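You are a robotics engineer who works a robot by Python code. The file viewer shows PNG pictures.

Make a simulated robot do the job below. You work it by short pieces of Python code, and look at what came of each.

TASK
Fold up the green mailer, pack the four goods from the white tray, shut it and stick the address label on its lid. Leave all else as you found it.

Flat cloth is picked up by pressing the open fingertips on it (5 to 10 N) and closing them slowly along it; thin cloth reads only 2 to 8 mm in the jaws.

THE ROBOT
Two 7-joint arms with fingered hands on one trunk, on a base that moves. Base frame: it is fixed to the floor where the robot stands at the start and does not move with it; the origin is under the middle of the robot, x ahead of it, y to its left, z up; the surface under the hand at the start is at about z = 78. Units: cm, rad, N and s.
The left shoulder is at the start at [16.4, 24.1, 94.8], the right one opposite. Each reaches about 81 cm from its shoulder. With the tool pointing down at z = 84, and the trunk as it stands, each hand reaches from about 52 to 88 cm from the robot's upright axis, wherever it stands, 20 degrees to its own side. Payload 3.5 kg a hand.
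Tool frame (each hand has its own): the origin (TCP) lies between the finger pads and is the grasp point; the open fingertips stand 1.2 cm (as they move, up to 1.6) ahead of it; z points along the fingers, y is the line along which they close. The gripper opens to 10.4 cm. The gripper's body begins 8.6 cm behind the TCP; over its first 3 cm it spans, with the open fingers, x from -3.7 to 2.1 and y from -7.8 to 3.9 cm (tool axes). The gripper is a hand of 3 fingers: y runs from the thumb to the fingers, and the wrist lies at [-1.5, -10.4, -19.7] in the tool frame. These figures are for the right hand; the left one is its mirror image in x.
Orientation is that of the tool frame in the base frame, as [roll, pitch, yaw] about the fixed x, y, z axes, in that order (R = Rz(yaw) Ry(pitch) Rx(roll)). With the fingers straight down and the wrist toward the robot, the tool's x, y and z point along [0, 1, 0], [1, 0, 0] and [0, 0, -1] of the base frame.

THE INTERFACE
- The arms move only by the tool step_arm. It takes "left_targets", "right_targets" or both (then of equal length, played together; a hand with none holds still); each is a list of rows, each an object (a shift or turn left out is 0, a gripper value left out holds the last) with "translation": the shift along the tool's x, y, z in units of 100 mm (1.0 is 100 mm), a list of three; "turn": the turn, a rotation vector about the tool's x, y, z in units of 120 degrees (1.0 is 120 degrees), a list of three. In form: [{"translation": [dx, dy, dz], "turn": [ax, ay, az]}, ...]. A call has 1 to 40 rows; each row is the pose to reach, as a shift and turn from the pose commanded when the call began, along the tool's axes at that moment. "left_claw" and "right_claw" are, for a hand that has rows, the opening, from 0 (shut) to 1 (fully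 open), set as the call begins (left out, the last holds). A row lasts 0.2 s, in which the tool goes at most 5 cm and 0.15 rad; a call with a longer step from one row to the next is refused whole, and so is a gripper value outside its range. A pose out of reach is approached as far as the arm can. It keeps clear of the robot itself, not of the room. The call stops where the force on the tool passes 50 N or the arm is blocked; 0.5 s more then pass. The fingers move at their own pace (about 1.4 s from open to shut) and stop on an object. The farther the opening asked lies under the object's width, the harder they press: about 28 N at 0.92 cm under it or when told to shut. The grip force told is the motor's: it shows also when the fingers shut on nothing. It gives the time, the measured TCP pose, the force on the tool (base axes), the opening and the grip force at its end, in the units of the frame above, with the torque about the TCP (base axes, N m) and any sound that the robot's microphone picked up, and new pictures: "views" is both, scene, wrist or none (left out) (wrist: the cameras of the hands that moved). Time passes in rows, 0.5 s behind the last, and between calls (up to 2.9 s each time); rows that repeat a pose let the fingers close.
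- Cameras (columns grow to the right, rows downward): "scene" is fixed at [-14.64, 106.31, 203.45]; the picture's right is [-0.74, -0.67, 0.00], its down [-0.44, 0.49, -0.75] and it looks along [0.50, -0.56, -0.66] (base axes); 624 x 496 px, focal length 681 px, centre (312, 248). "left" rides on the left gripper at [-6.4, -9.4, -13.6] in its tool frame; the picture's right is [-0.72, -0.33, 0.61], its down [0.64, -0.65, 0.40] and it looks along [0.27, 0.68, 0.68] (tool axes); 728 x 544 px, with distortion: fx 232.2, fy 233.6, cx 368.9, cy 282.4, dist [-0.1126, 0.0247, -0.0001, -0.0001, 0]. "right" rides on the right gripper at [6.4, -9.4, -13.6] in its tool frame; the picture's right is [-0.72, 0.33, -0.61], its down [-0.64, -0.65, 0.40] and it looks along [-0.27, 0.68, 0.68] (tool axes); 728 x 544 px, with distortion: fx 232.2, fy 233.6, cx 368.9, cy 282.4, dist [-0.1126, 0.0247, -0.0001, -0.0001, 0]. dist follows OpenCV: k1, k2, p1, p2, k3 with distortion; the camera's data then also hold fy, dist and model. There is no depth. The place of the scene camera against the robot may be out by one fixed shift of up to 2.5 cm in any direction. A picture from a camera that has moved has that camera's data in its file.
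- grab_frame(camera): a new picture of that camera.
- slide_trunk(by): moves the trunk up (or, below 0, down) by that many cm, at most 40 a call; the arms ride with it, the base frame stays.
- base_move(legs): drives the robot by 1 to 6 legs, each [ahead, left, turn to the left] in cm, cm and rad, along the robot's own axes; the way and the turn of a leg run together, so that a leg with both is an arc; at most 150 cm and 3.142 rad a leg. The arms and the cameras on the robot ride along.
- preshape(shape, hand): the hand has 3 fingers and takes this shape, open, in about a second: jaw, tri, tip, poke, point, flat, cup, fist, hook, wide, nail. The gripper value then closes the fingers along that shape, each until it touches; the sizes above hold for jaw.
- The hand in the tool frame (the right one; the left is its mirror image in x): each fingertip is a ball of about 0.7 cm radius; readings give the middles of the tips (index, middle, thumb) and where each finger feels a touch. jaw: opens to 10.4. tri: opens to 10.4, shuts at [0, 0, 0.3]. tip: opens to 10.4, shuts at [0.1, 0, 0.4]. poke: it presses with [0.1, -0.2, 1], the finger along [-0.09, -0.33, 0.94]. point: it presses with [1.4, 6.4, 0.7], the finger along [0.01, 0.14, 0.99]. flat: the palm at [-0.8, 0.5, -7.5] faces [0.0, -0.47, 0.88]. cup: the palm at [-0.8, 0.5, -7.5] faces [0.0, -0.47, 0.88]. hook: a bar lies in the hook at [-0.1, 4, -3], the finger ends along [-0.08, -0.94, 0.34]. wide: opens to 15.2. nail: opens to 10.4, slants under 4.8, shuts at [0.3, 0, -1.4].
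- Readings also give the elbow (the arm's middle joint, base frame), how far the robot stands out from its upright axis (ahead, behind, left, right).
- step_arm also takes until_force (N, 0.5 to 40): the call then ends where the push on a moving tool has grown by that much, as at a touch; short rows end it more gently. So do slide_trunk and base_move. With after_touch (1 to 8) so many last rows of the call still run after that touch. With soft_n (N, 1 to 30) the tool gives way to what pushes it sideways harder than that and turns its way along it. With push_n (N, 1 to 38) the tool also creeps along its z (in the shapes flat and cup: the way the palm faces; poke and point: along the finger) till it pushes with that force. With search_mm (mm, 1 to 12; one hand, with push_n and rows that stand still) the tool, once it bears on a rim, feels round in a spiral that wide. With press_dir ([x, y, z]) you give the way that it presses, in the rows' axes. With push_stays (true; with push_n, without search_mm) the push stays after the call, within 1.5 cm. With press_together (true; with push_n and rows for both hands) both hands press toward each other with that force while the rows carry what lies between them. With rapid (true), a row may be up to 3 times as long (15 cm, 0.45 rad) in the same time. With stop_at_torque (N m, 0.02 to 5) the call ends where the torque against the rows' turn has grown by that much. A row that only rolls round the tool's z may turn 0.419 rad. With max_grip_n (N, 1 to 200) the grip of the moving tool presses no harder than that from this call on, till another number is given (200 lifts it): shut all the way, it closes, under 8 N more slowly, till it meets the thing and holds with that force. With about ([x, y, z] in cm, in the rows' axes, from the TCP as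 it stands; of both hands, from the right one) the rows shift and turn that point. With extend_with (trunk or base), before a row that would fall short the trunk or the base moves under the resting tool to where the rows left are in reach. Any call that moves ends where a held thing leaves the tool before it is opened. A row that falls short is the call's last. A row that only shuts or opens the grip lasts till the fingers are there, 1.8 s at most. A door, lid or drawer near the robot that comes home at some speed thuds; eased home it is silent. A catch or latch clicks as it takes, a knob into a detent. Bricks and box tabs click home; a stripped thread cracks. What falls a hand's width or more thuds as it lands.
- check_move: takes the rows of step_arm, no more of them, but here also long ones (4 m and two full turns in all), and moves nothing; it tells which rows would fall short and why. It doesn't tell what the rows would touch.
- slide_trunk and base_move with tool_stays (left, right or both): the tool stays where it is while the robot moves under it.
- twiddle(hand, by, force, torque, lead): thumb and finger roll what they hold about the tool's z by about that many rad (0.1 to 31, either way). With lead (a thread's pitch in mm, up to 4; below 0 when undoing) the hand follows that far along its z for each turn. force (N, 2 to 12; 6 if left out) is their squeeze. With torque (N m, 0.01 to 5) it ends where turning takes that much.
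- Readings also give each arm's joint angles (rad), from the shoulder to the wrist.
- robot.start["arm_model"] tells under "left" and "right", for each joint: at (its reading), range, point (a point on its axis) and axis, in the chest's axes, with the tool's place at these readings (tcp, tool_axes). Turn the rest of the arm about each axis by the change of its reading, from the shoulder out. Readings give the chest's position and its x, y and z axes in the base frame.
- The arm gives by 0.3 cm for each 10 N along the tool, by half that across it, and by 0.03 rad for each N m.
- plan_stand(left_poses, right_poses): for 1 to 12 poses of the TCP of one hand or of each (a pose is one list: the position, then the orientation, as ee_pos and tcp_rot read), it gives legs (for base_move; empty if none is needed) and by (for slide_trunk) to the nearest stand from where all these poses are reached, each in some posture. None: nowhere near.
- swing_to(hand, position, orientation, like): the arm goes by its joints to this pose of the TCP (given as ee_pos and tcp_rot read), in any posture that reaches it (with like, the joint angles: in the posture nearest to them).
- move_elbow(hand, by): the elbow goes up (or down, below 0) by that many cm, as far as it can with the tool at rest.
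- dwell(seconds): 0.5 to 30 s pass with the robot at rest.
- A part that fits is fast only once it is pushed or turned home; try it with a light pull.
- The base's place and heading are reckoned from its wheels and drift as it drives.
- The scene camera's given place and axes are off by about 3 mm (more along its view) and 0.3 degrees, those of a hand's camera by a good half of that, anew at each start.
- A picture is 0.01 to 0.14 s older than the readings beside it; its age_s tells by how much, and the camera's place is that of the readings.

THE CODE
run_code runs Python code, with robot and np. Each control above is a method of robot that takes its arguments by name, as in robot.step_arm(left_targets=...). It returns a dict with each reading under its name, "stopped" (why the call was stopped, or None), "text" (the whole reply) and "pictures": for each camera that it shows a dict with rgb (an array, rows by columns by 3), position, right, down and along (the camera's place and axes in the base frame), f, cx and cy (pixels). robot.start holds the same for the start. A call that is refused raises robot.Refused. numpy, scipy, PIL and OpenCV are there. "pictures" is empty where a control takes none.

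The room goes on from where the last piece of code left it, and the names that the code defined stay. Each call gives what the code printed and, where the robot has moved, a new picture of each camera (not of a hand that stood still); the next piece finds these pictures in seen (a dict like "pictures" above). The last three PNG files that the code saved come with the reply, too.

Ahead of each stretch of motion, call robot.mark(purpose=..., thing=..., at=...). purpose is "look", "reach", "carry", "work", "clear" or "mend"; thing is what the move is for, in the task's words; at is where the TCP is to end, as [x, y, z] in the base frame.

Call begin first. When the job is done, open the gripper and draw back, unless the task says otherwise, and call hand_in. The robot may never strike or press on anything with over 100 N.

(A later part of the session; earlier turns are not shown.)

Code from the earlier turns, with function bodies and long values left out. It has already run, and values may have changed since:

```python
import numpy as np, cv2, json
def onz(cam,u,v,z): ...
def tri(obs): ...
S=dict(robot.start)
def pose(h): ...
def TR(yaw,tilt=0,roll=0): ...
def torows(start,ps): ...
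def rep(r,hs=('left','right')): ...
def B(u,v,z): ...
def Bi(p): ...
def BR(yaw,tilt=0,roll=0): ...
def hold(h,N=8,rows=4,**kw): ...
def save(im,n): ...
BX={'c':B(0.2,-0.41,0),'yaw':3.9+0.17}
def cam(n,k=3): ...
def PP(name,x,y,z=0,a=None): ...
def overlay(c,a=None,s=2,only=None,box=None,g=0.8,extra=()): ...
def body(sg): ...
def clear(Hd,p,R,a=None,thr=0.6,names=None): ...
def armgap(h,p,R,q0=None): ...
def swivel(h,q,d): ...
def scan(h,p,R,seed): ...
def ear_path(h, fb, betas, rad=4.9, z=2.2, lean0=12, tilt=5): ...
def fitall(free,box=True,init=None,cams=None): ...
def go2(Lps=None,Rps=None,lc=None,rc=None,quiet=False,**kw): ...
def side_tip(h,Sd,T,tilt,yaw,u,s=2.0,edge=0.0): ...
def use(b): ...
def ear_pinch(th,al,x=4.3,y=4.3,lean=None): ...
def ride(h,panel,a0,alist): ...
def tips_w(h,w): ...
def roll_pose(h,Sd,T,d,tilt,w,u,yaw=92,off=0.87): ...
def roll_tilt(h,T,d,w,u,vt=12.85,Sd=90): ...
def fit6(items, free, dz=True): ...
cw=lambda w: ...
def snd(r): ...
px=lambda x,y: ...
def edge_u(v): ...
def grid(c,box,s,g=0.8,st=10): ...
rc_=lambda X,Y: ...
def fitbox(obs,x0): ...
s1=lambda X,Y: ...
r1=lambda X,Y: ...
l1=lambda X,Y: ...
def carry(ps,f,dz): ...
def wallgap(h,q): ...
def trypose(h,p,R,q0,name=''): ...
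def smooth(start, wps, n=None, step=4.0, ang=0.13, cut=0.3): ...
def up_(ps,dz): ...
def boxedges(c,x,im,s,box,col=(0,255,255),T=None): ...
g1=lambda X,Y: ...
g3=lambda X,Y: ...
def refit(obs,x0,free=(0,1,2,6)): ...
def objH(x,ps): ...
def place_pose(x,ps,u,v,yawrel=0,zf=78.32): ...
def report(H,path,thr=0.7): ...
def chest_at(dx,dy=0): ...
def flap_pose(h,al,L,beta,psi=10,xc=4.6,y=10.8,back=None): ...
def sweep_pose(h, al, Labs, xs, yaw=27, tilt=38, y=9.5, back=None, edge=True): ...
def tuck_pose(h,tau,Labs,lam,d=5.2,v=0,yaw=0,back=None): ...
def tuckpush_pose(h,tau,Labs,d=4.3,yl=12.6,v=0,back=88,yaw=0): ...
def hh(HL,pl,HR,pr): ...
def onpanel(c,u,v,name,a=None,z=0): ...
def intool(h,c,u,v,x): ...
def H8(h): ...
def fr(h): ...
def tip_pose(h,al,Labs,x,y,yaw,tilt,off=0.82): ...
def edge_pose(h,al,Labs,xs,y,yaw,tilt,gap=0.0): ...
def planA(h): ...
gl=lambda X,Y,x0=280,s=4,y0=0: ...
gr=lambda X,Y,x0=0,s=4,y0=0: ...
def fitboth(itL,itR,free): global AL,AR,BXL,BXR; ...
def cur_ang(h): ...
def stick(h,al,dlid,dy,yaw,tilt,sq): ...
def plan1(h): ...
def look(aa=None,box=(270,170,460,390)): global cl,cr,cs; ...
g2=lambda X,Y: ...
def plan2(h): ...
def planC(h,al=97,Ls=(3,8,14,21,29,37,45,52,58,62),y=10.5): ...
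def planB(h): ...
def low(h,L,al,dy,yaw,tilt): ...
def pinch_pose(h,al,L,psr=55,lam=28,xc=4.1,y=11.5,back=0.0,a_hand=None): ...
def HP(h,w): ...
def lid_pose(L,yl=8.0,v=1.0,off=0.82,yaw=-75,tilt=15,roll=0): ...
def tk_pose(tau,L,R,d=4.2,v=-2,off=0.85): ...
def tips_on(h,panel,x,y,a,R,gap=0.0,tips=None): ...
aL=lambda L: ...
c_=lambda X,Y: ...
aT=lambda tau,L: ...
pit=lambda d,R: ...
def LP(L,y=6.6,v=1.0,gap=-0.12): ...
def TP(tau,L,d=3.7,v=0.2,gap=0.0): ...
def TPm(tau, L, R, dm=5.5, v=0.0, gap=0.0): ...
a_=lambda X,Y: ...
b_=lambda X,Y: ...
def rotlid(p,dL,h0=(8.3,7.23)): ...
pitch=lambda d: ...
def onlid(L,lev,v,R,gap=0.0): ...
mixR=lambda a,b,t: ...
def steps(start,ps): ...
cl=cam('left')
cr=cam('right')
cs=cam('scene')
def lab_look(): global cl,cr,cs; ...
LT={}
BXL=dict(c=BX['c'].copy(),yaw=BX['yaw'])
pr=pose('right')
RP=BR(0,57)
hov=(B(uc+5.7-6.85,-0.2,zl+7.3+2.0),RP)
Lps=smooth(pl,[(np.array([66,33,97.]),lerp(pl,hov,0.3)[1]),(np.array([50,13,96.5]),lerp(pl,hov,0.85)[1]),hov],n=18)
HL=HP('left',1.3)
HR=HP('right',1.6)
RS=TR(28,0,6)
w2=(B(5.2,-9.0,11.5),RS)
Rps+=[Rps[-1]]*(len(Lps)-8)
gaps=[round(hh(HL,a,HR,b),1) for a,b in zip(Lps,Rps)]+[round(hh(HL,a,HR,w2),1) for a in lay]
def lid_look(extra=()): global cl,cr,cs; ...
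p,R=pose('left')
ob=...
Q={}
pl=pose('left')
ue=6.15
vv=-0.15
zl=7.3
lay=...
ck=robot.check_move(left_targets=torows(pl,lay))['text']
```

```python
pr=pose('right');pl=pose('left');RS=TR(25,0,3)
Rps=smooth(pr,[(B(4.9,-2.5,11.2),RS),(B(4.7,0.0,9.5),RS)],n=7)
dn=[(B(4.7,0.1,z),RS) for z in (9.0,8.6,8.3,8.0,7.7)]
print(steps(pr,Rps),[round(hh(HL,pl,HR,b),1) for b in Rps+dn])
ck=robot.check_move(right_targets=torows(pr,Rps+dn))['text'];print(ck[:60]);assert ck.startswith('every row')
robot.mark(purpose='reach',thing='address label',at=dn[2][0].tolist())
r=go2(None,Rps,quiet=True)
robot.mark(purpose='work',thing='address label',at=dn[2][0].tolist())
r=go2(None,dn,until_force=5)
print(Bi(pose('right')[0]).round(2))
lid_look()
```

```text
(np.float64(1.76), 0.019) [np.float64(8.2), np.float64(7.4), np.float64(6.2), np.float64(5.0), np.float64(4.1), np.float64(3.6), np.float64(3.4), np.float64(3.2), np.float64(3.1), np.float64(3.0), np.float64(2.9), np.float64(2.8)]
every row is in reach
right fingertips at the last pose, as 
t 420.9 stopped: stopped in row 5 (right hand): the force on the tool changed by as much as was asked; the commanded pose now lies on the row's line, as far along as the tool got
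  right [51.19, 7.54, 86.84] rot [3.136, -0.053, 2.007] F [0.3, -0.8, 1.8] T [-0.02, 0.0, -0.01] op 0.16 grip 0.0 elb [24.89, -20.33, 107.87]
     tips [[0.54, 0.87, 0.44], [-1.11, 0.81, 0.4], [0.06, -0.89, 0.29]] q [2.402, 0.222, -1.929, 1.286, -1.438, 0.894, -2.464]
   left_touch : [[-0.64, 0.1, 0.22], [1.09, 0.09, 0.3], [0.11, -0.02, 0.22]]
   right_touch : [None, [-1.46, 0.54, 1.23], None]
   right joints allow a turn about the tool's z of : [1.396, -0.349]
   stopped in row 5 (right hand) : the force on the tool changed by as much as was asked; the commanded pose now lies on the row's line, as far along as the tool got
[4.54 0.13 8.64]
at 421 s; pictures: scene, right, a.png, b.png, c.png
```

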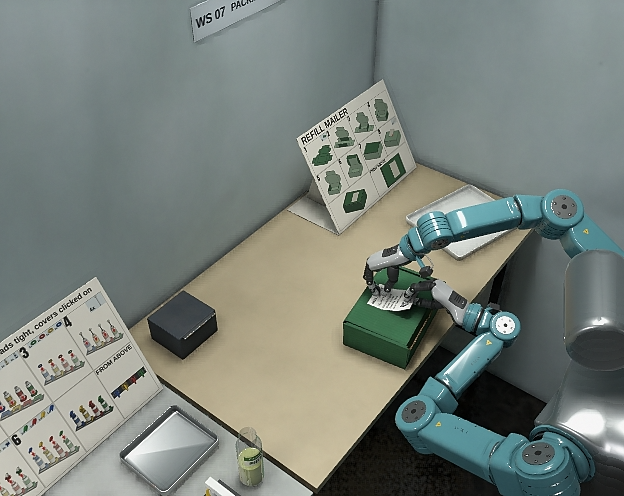

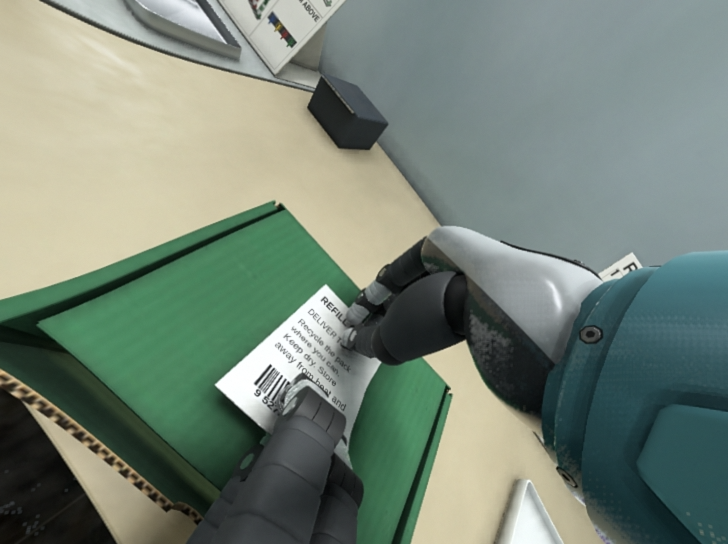

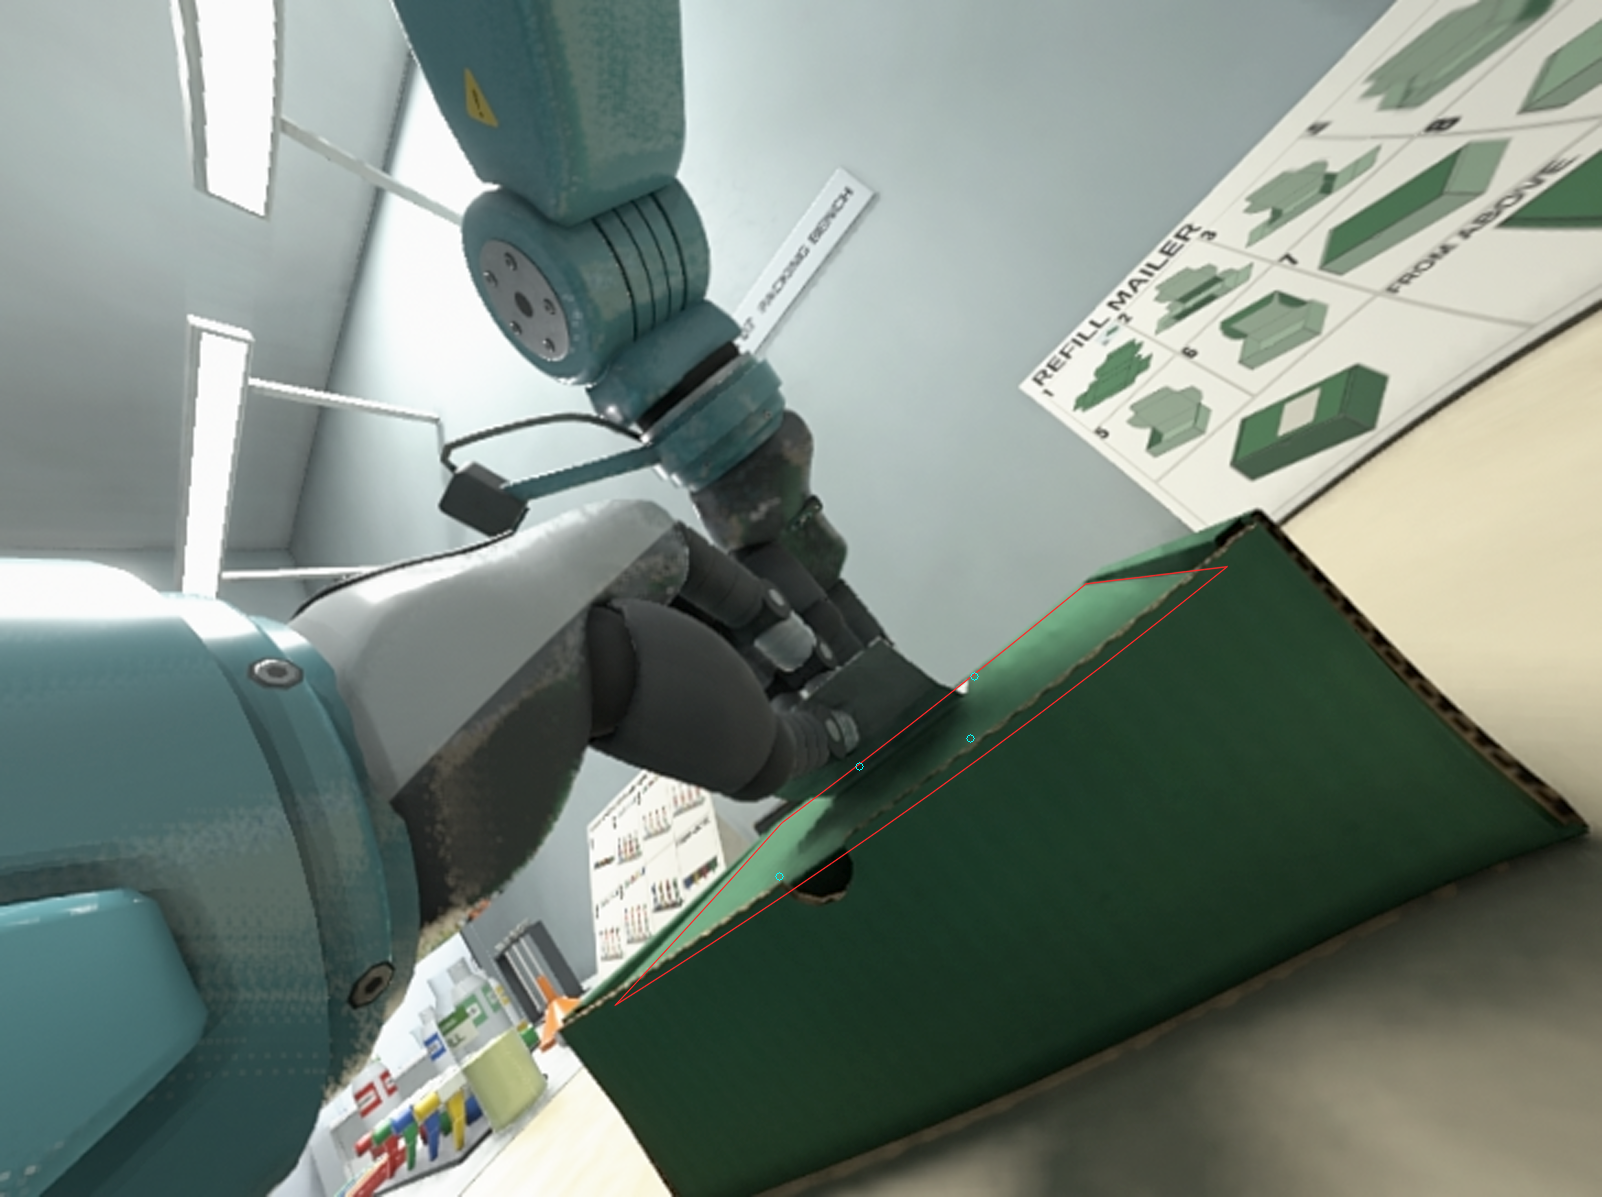

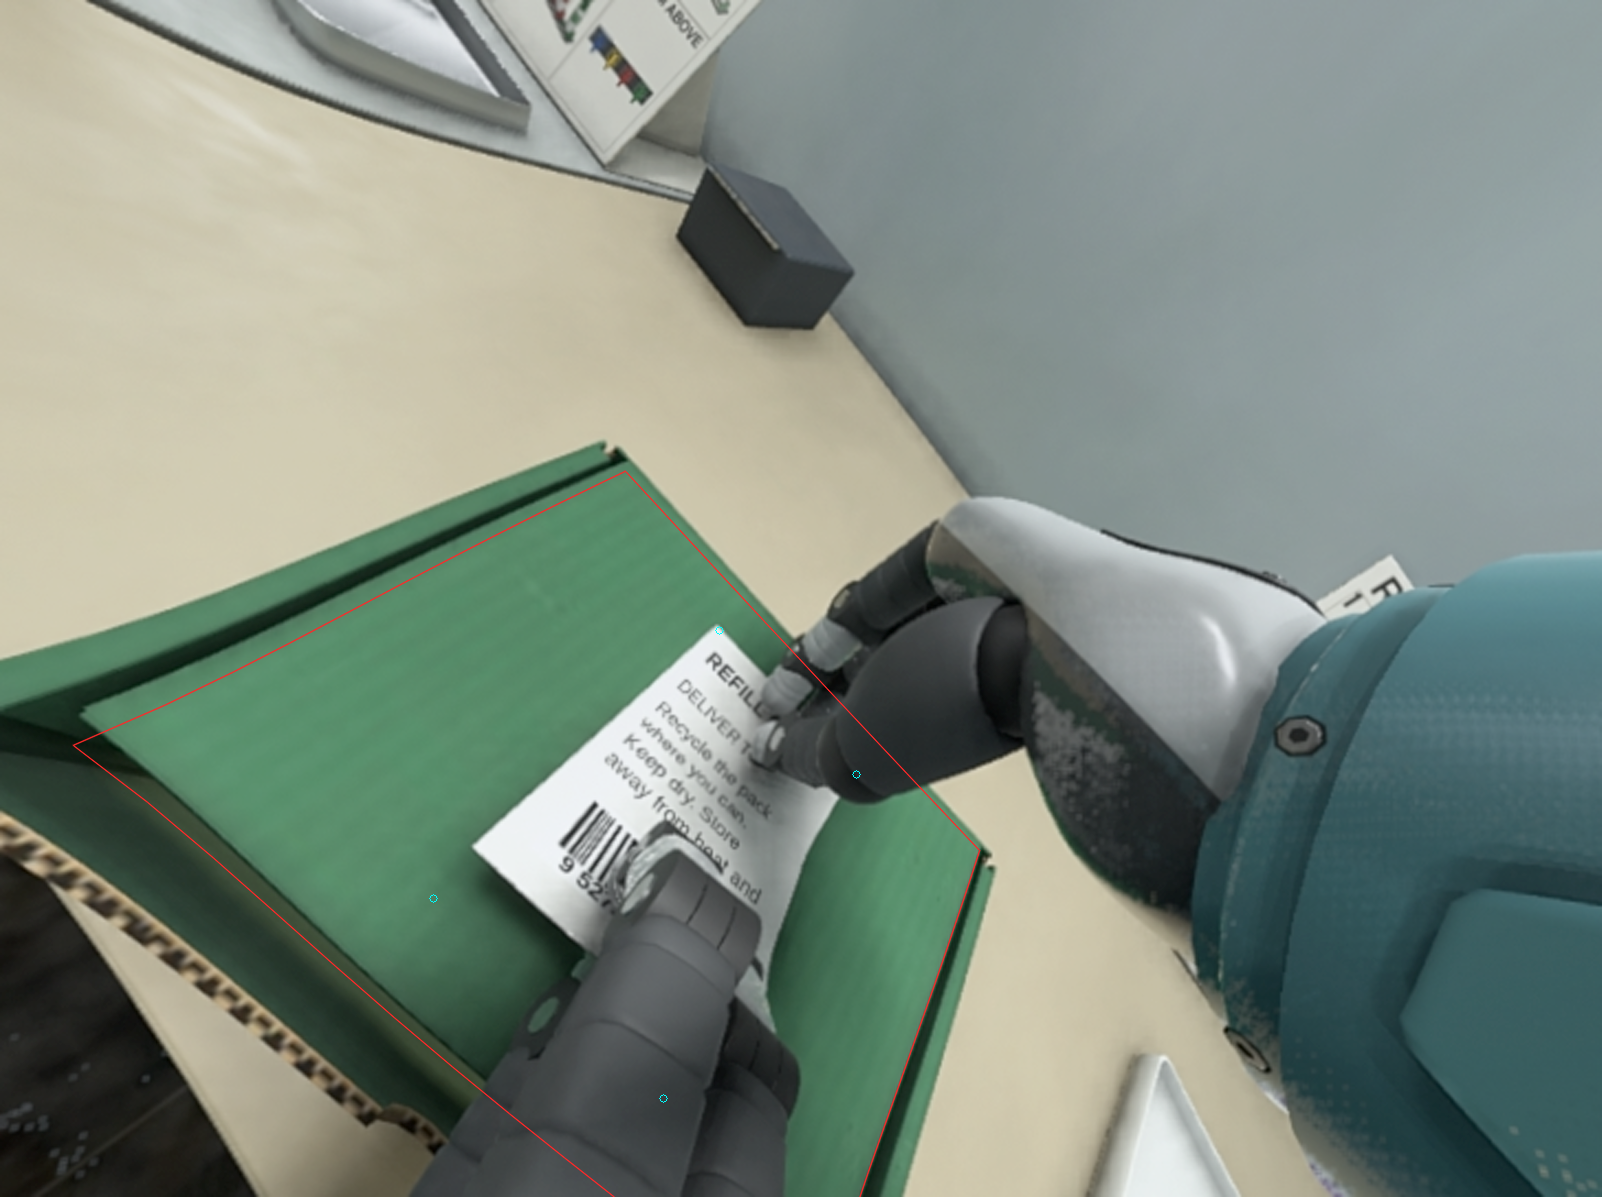

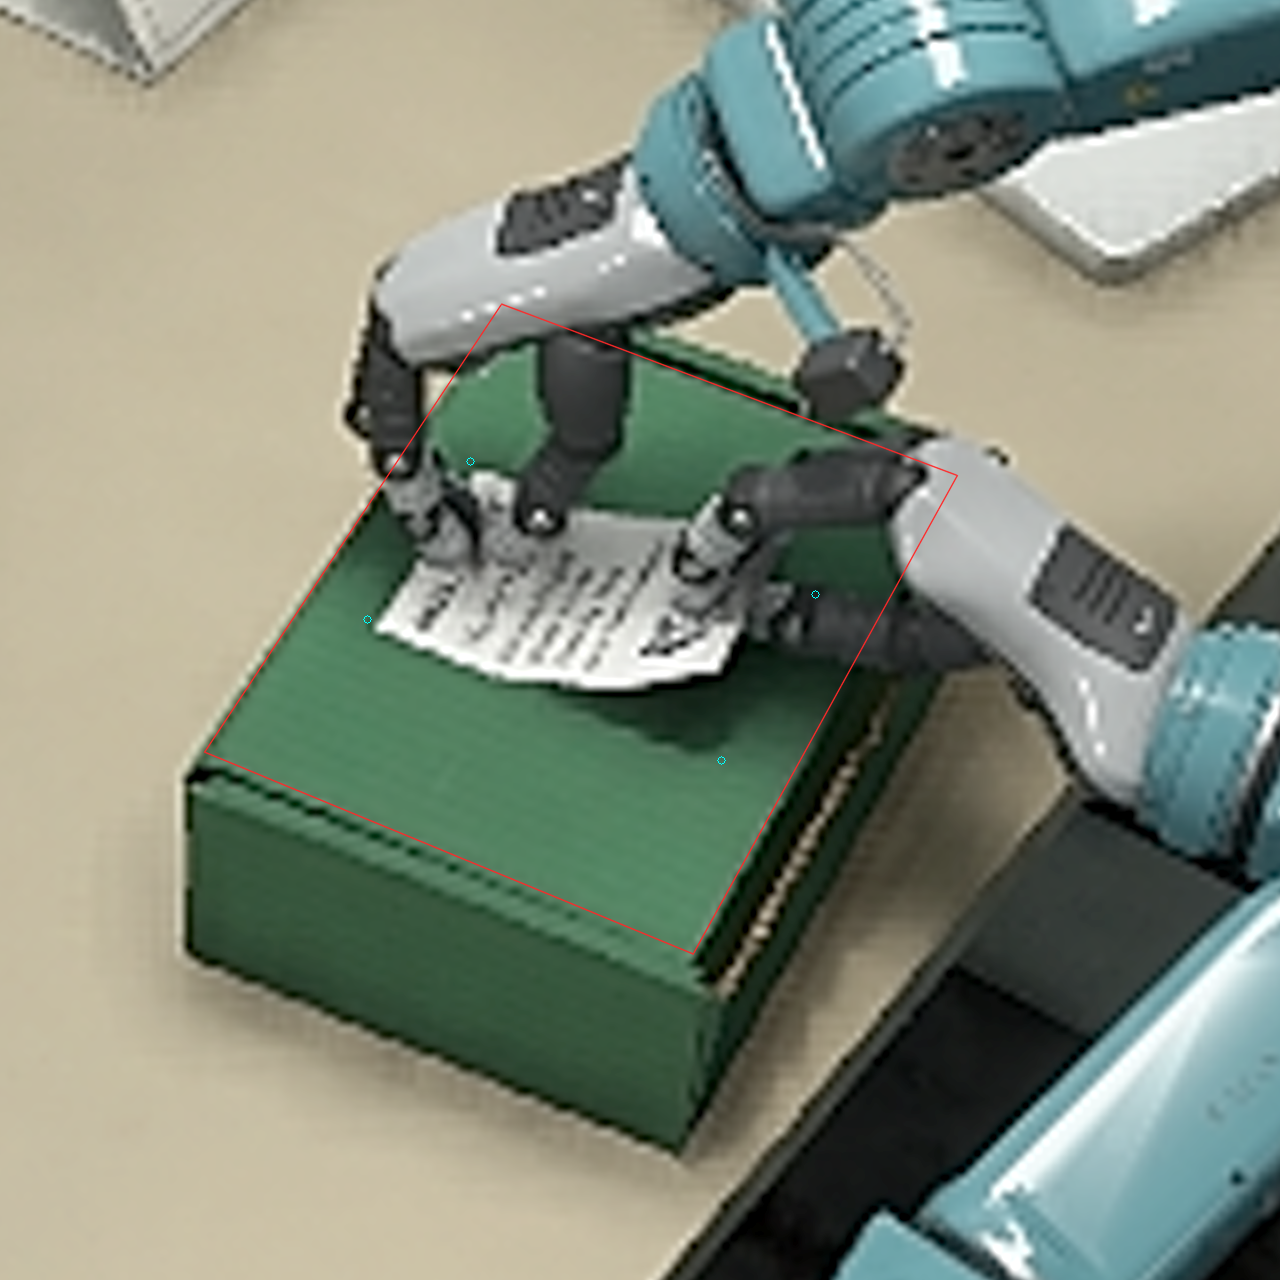

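```python
use(BXL);pl=pose('left');pr=pose('right');b0=Bi(pl[0]);R0l=pl[1]
def lw(du,dv,dz,yaw,tilt=57): return (B(b0[0]+du,b0[1]+dv,b0[2]+dz),BR(yaw,tilt))
rest=(np.array([40,29,94.]),TR(-12,45))
Lps=[lw(0,0,0,0),lw(-0.2,0,0.05,0),lw(-0.8,0.1,0.05,-0.5),lw(-1.8,0.3,0.05,-1.5),lw(-2.9,0.8,0.1,-3)]
Lps+=smooth(Lps[-1],[lw(-4.3,3,0.2,-7),lw(-4.5,13,1.2,-17,52),rest],n=11)
HL=HP('left',2.8)
print(steps(pl,Lps),[round(float(hh(HL,a,HR,pr)),1) for a in Lps],[c for c in [clear(HL,*a,thr=1.0,names=['lid','front','t1L','sL']) for a in Lps] if c],armgap('left',*rest))
ck=robot.check_move(left_targets=torows(pl,Lps))['text'];print(ck[:200]);assert ck.startswith('every row')
assert min(hh(HL,a,HR,pr) for a in Lps)>1.5
robot.mark(purpose='work',thing='address label',at=pr[0].tolist())
r=hold('right',5,rows=3)
robot.mark(purpose='clear',thing='address label',at=rest[0].tolist())
r=go2(Lps,None,lc=0.14)
lid_look()
```

```text
(np.float64(2.71), 0.055) [2.3, 2.5, 3.1, 4.1, 4.6, 4.6, 4.8, 5.5, 6.3, 7.6, 9.1, 10.7, 12.6, 14.6, 16.3, 17.1] [{'thumb/lid': 0.9}, {'thumb/lid': 0.9}, {'thumb/lid': 1.0}, {'thumb/front': 0.9}, {'thumb/front': 0.8}, {'thumb/front': 0.8}, {'thumb/front': 1.0}] ik 1.1 el [10. 58. 89.] wr [ 20.  35. 101.] bottle 23.7
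left hand would fall short: row 10, 11, 12, 13, 14, 15, 16 (row 10: joint 4 at its end (1 is at the shoulder); short by 1.3 cm and 0.017 rad; the last pose is in reach with the trunk moved by 5.0 cm; 
Traceback (most recent call last):
  File "code244", line 8, in <module>
    ck=robot.check_move(left_targets=torows(pl,Lps))['text'];print(ck[:200]);assert ck.startswith('every row')
                                                                                    ~~~~~~~~~~~~~^^^^^^^^^^^^^
AssertionError
at 421 s; pictures: scene
```

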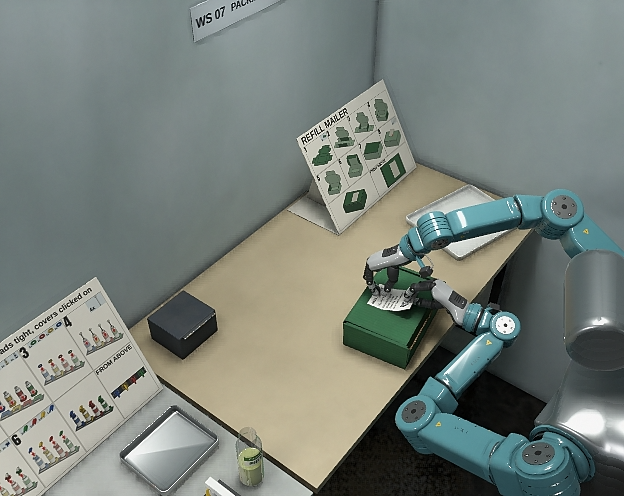

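```python
rest=(np.array([49,31,95.]),TR(0,45))
Lps=[lw(0,0,0,0),lw(-0.2,0,0.05,0),lw(-0.8,0.1,0.05,-0.5),lw(-1.8,0.3,0.05,-1),lw(-2.9,0.8,0.15,-1.5)]
Lps+=smooth(Lps[-1],[lw(-4.0,3,0.4,-3),lw(-1.5,12,2.5,-6,52),rest],n=11)
print(steps(pl,Lps),[round(float(hh(HL,a,HR,pr)),1) for a in Lps],[c for c in [clear(HL,*a,thr=0.8,names=['lid','front','t1L','sL']) for a in Lps] if c],armgap('left',*rest))
print([Bi(a[0]).round(1) for a in Lps[4:]])
ck=robot.check_move(left_targets=torows(pl,Lps))['text'];print(ck[:200]);assert ck.startswith('every row')
assert min(hh(HL,a,HR,pr) for a in Lps)>1.5
robot.mark(purpose='work',thing='address label',at=pr[0].tolist())
r=hold('right',5,rows=3)
robot.mark(purpose='clear',thing='address label',at=rest[0].tolist())
r=go2(Lps,None,lc=0.14);rep(r,['right'])
lid_look()
```

```text
(np.float64(3.11), 0.034) [2.3, 2.5, 3.1, 4.1, 4.6, 4.5, 4.2, 4.1, 4.8, 6.3, 8.1, 10.3, 11.8, 12.4, 13.4, 13.9] [] ik 0.0 el [16. 54. 87.] wr [ 28.  33. 102.] bottle 18.7
[array([-6.1,  0.8, 10. ]), array([-6.6,  2.1, 10.2]), array([-6.6,  4.7, 10.7]), array([-5.9,  7.6, 11.4]), array([-4.7, 10.4, 12.1]), array([-3.1, 12.9, 12.8]), array([-1.1, 15.1, 13.6]), array([ 1.1, 17.2, 14.4]), array([ 3.4, 19.2, 15.2]), array([ 5.6, 21.2, 15.9]), array([ 7.3, 22.7, 16.5]), array([ 8.1, 23.4, 16.8])]
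every row is in reach
left fingertips at the last pose, as now bent (base frame): [[49.6, 30.4, 95.2], [49.6, 32.1, 95.2], [48.7, 31.1, 94.5]]
t 421.9 stopped: None
  right [51.31, 7.55, 86.68] rot [3.133, -0.05, 2.007] F [0.2, -0.1, 4.4] T [-0.06, -0.07, 0.0] op 0.15 grip 0.0 elb [24.89, -20.33, 107.87]
     tips [[0.54, 0.87, 0.44], [-1.11, 0.81, 0.4], [0.06, -0.89, 0.29]] q [2.402, 0.222, -1.93, 1.29, -1.443, 0.888, -2.459]
   left_mean force : [-0.2, 0.26, 0.08]
   left_touch : [[-0.59, 0.12, 0.15], [1.09, 0.14, 0.32], [0.04, 0.01, 0.22]]
   right_mean force : [0.86, -0.71, 3.79]
   right_still pressing with : 5
   right_touch : [None, [-1.49, 0.61, 1.02], None]
   right joints allow a turn about the tool's z of : [1.396, -0.349]
t 426.4 stopped: None
  left [48.88, 30.92, 94.87] rot [2.352, 0.002, 1.573] F [-0.9, 0.1, -0.5] T [-0.01, -0.02, -0.02] op 1.5 grip 0.1 elb [17.65, 47.9, 80.3]
     tips [[-0.61, 1.39, 0.4], [1.09, 1.41, 0.38], [-0.02, -1.51, 0.28]] q [1.194, 0.597, -0.372, 2.229, 0.202, -1.415, 0.635]
   left_touch : [None, None, [-0.01, -0.89, 0.17]]
   right_still pressing with : 5
   right_touch : [None, [-1.48, 0.59, 1.06], None]
   left joints allow a turn about the tool's z of : [4.014, -1.745]
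t 426.4 stopped: None
  right [51.14, 7.64, 86.76] rot [3.135, -0.047, 2.005] F [-1.1, 0.9, 4.7] T [-0.03, -0.05, -0.02] op 0.24 grip 0.2 elb [24.64, -20.37, 108.1]
     tips [[0.54, 0.87, 0.44], [-1.0, 0.98, 0.42], [-0.06, -0.98, 0.38]] q [2.402, 0.218, -1.93, 1.286, -1.442, 0.894, -2.463]
   left_touch : [None, None, [-0.01, -0.89, 0.17]]
   right_still pressing with : 5
   right_touch : [None, [-1.48, 0.59, 1.06], None]
   left joints allow a turn about the tool's z of : [4.014, -1.745]
at 427 s; pictures: scene, left, a.png, b.png, c.png
```

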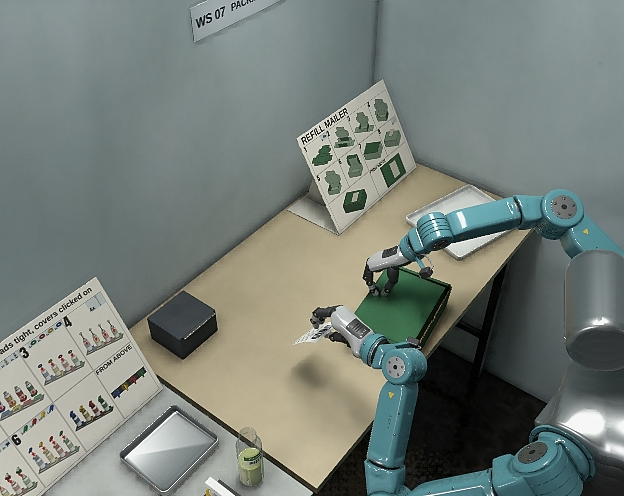

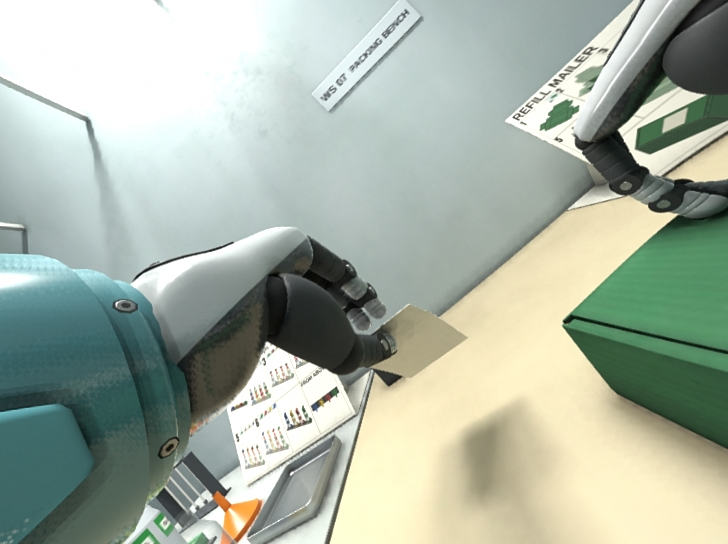

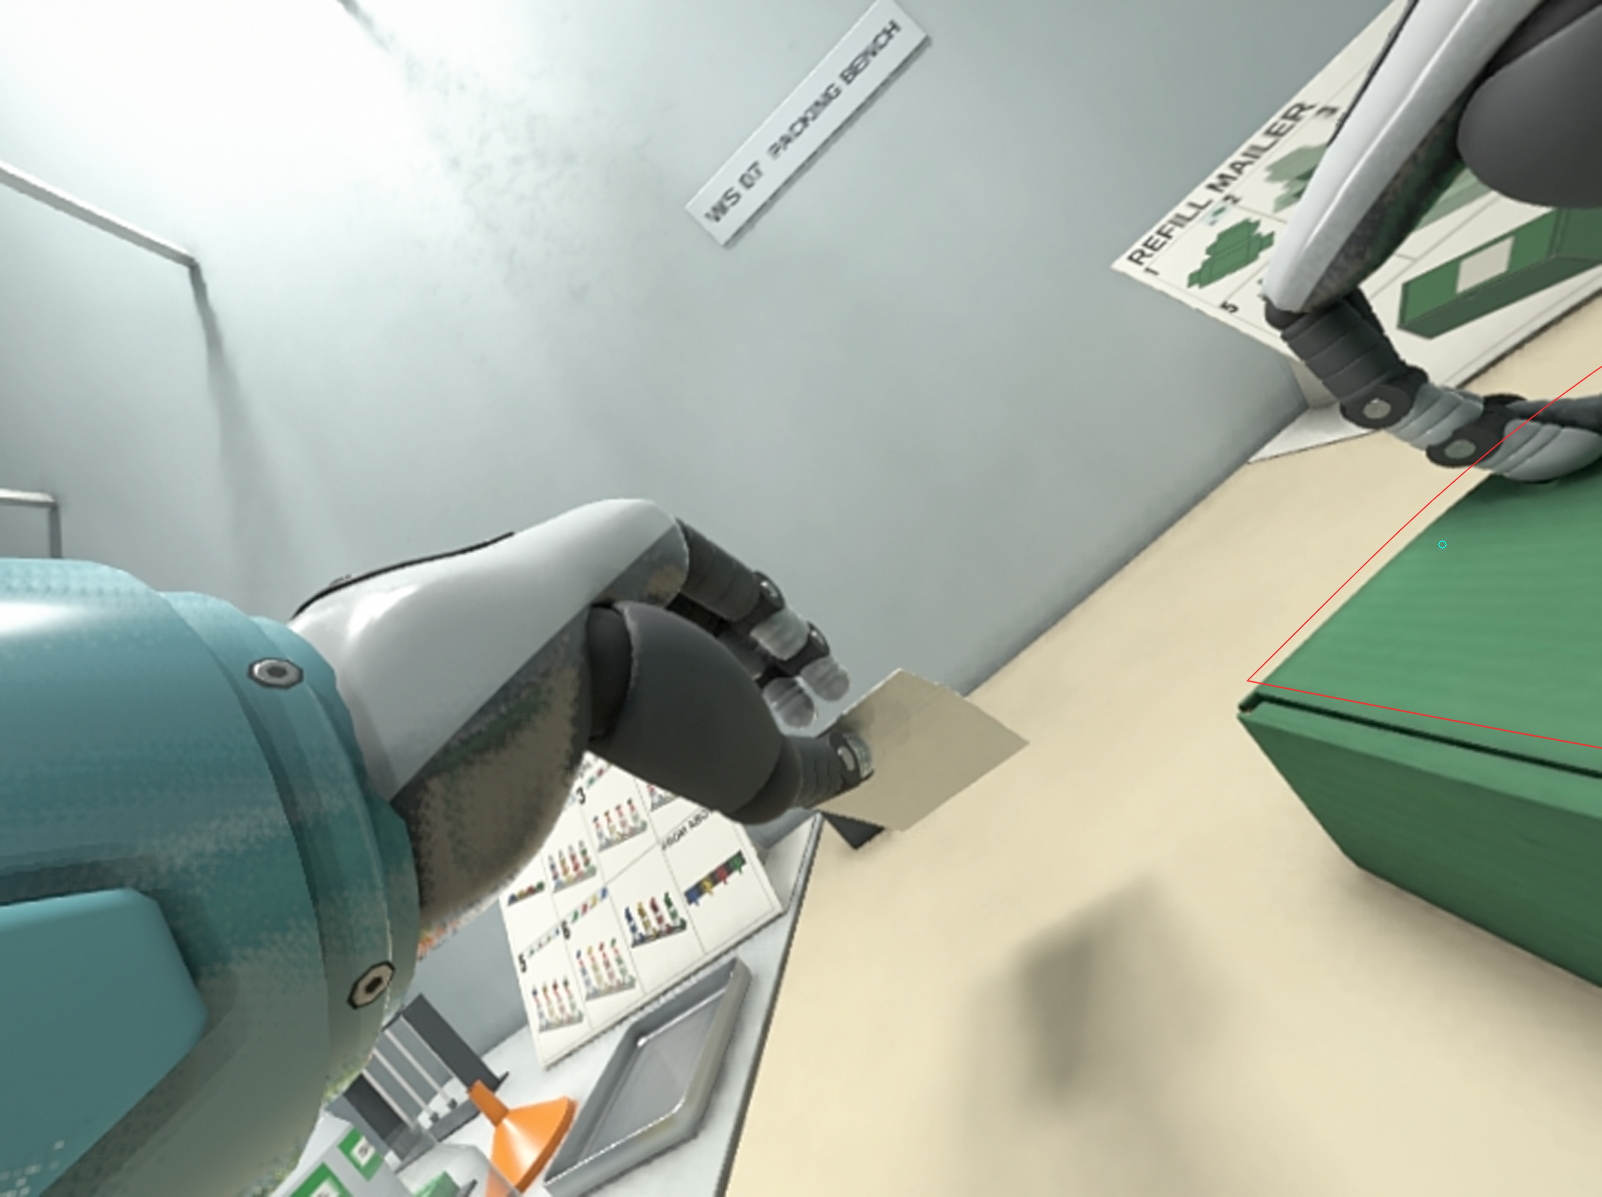

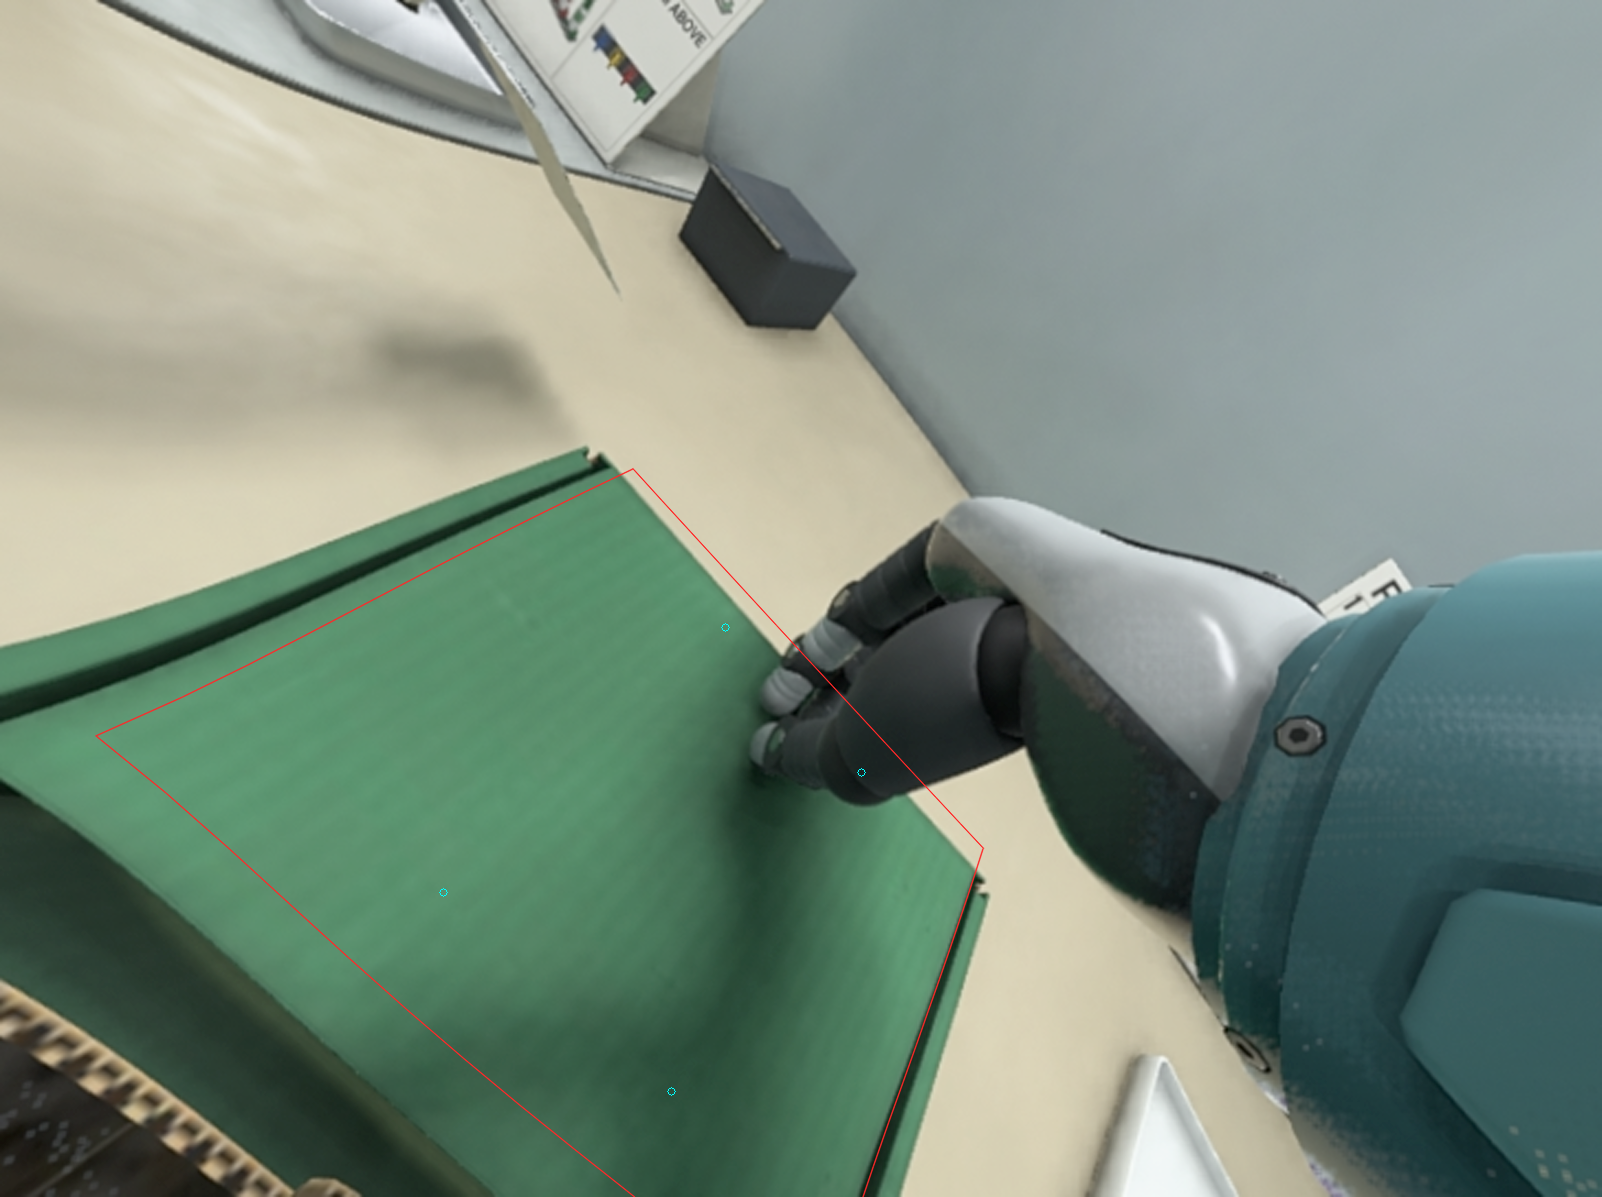

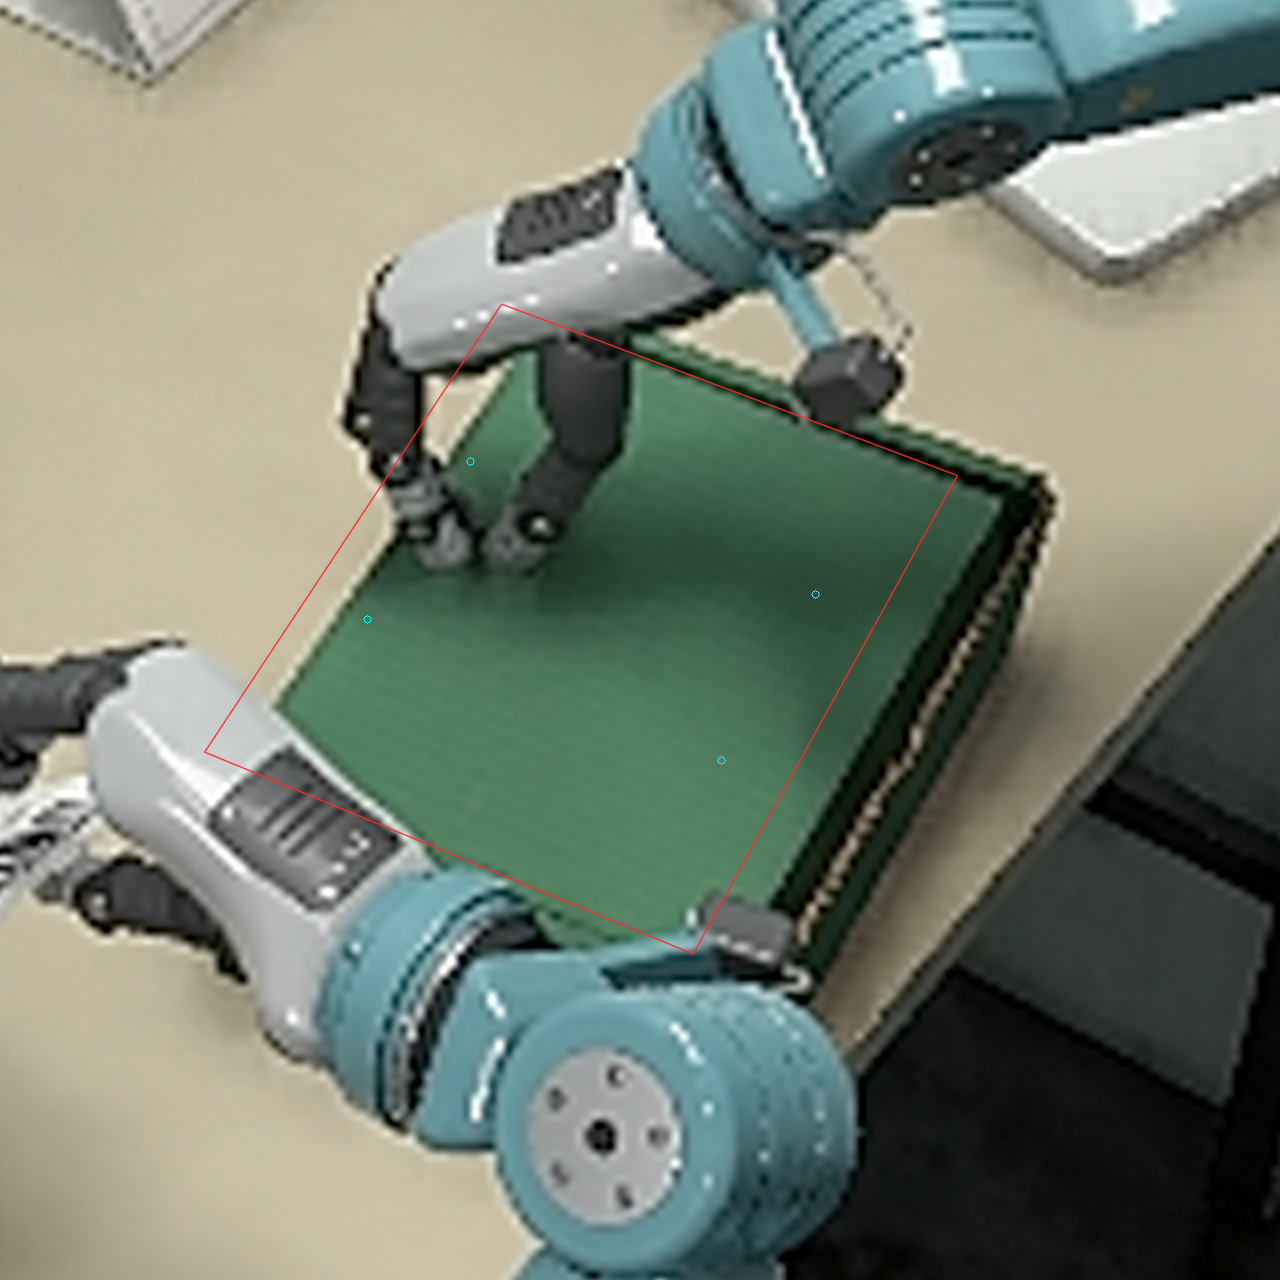

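```python
save(grid(cl,(330,270,490,400),9,g=0.8),'a.png')
save(grid(cr,(150,0,320,150),8,g=0.8),'b.png')
save(grid(cs,(280,290,370,370),13,g=0.8),'c.png')
```

```text
at 427 s; pictures: a.png, b.png, c.png
```

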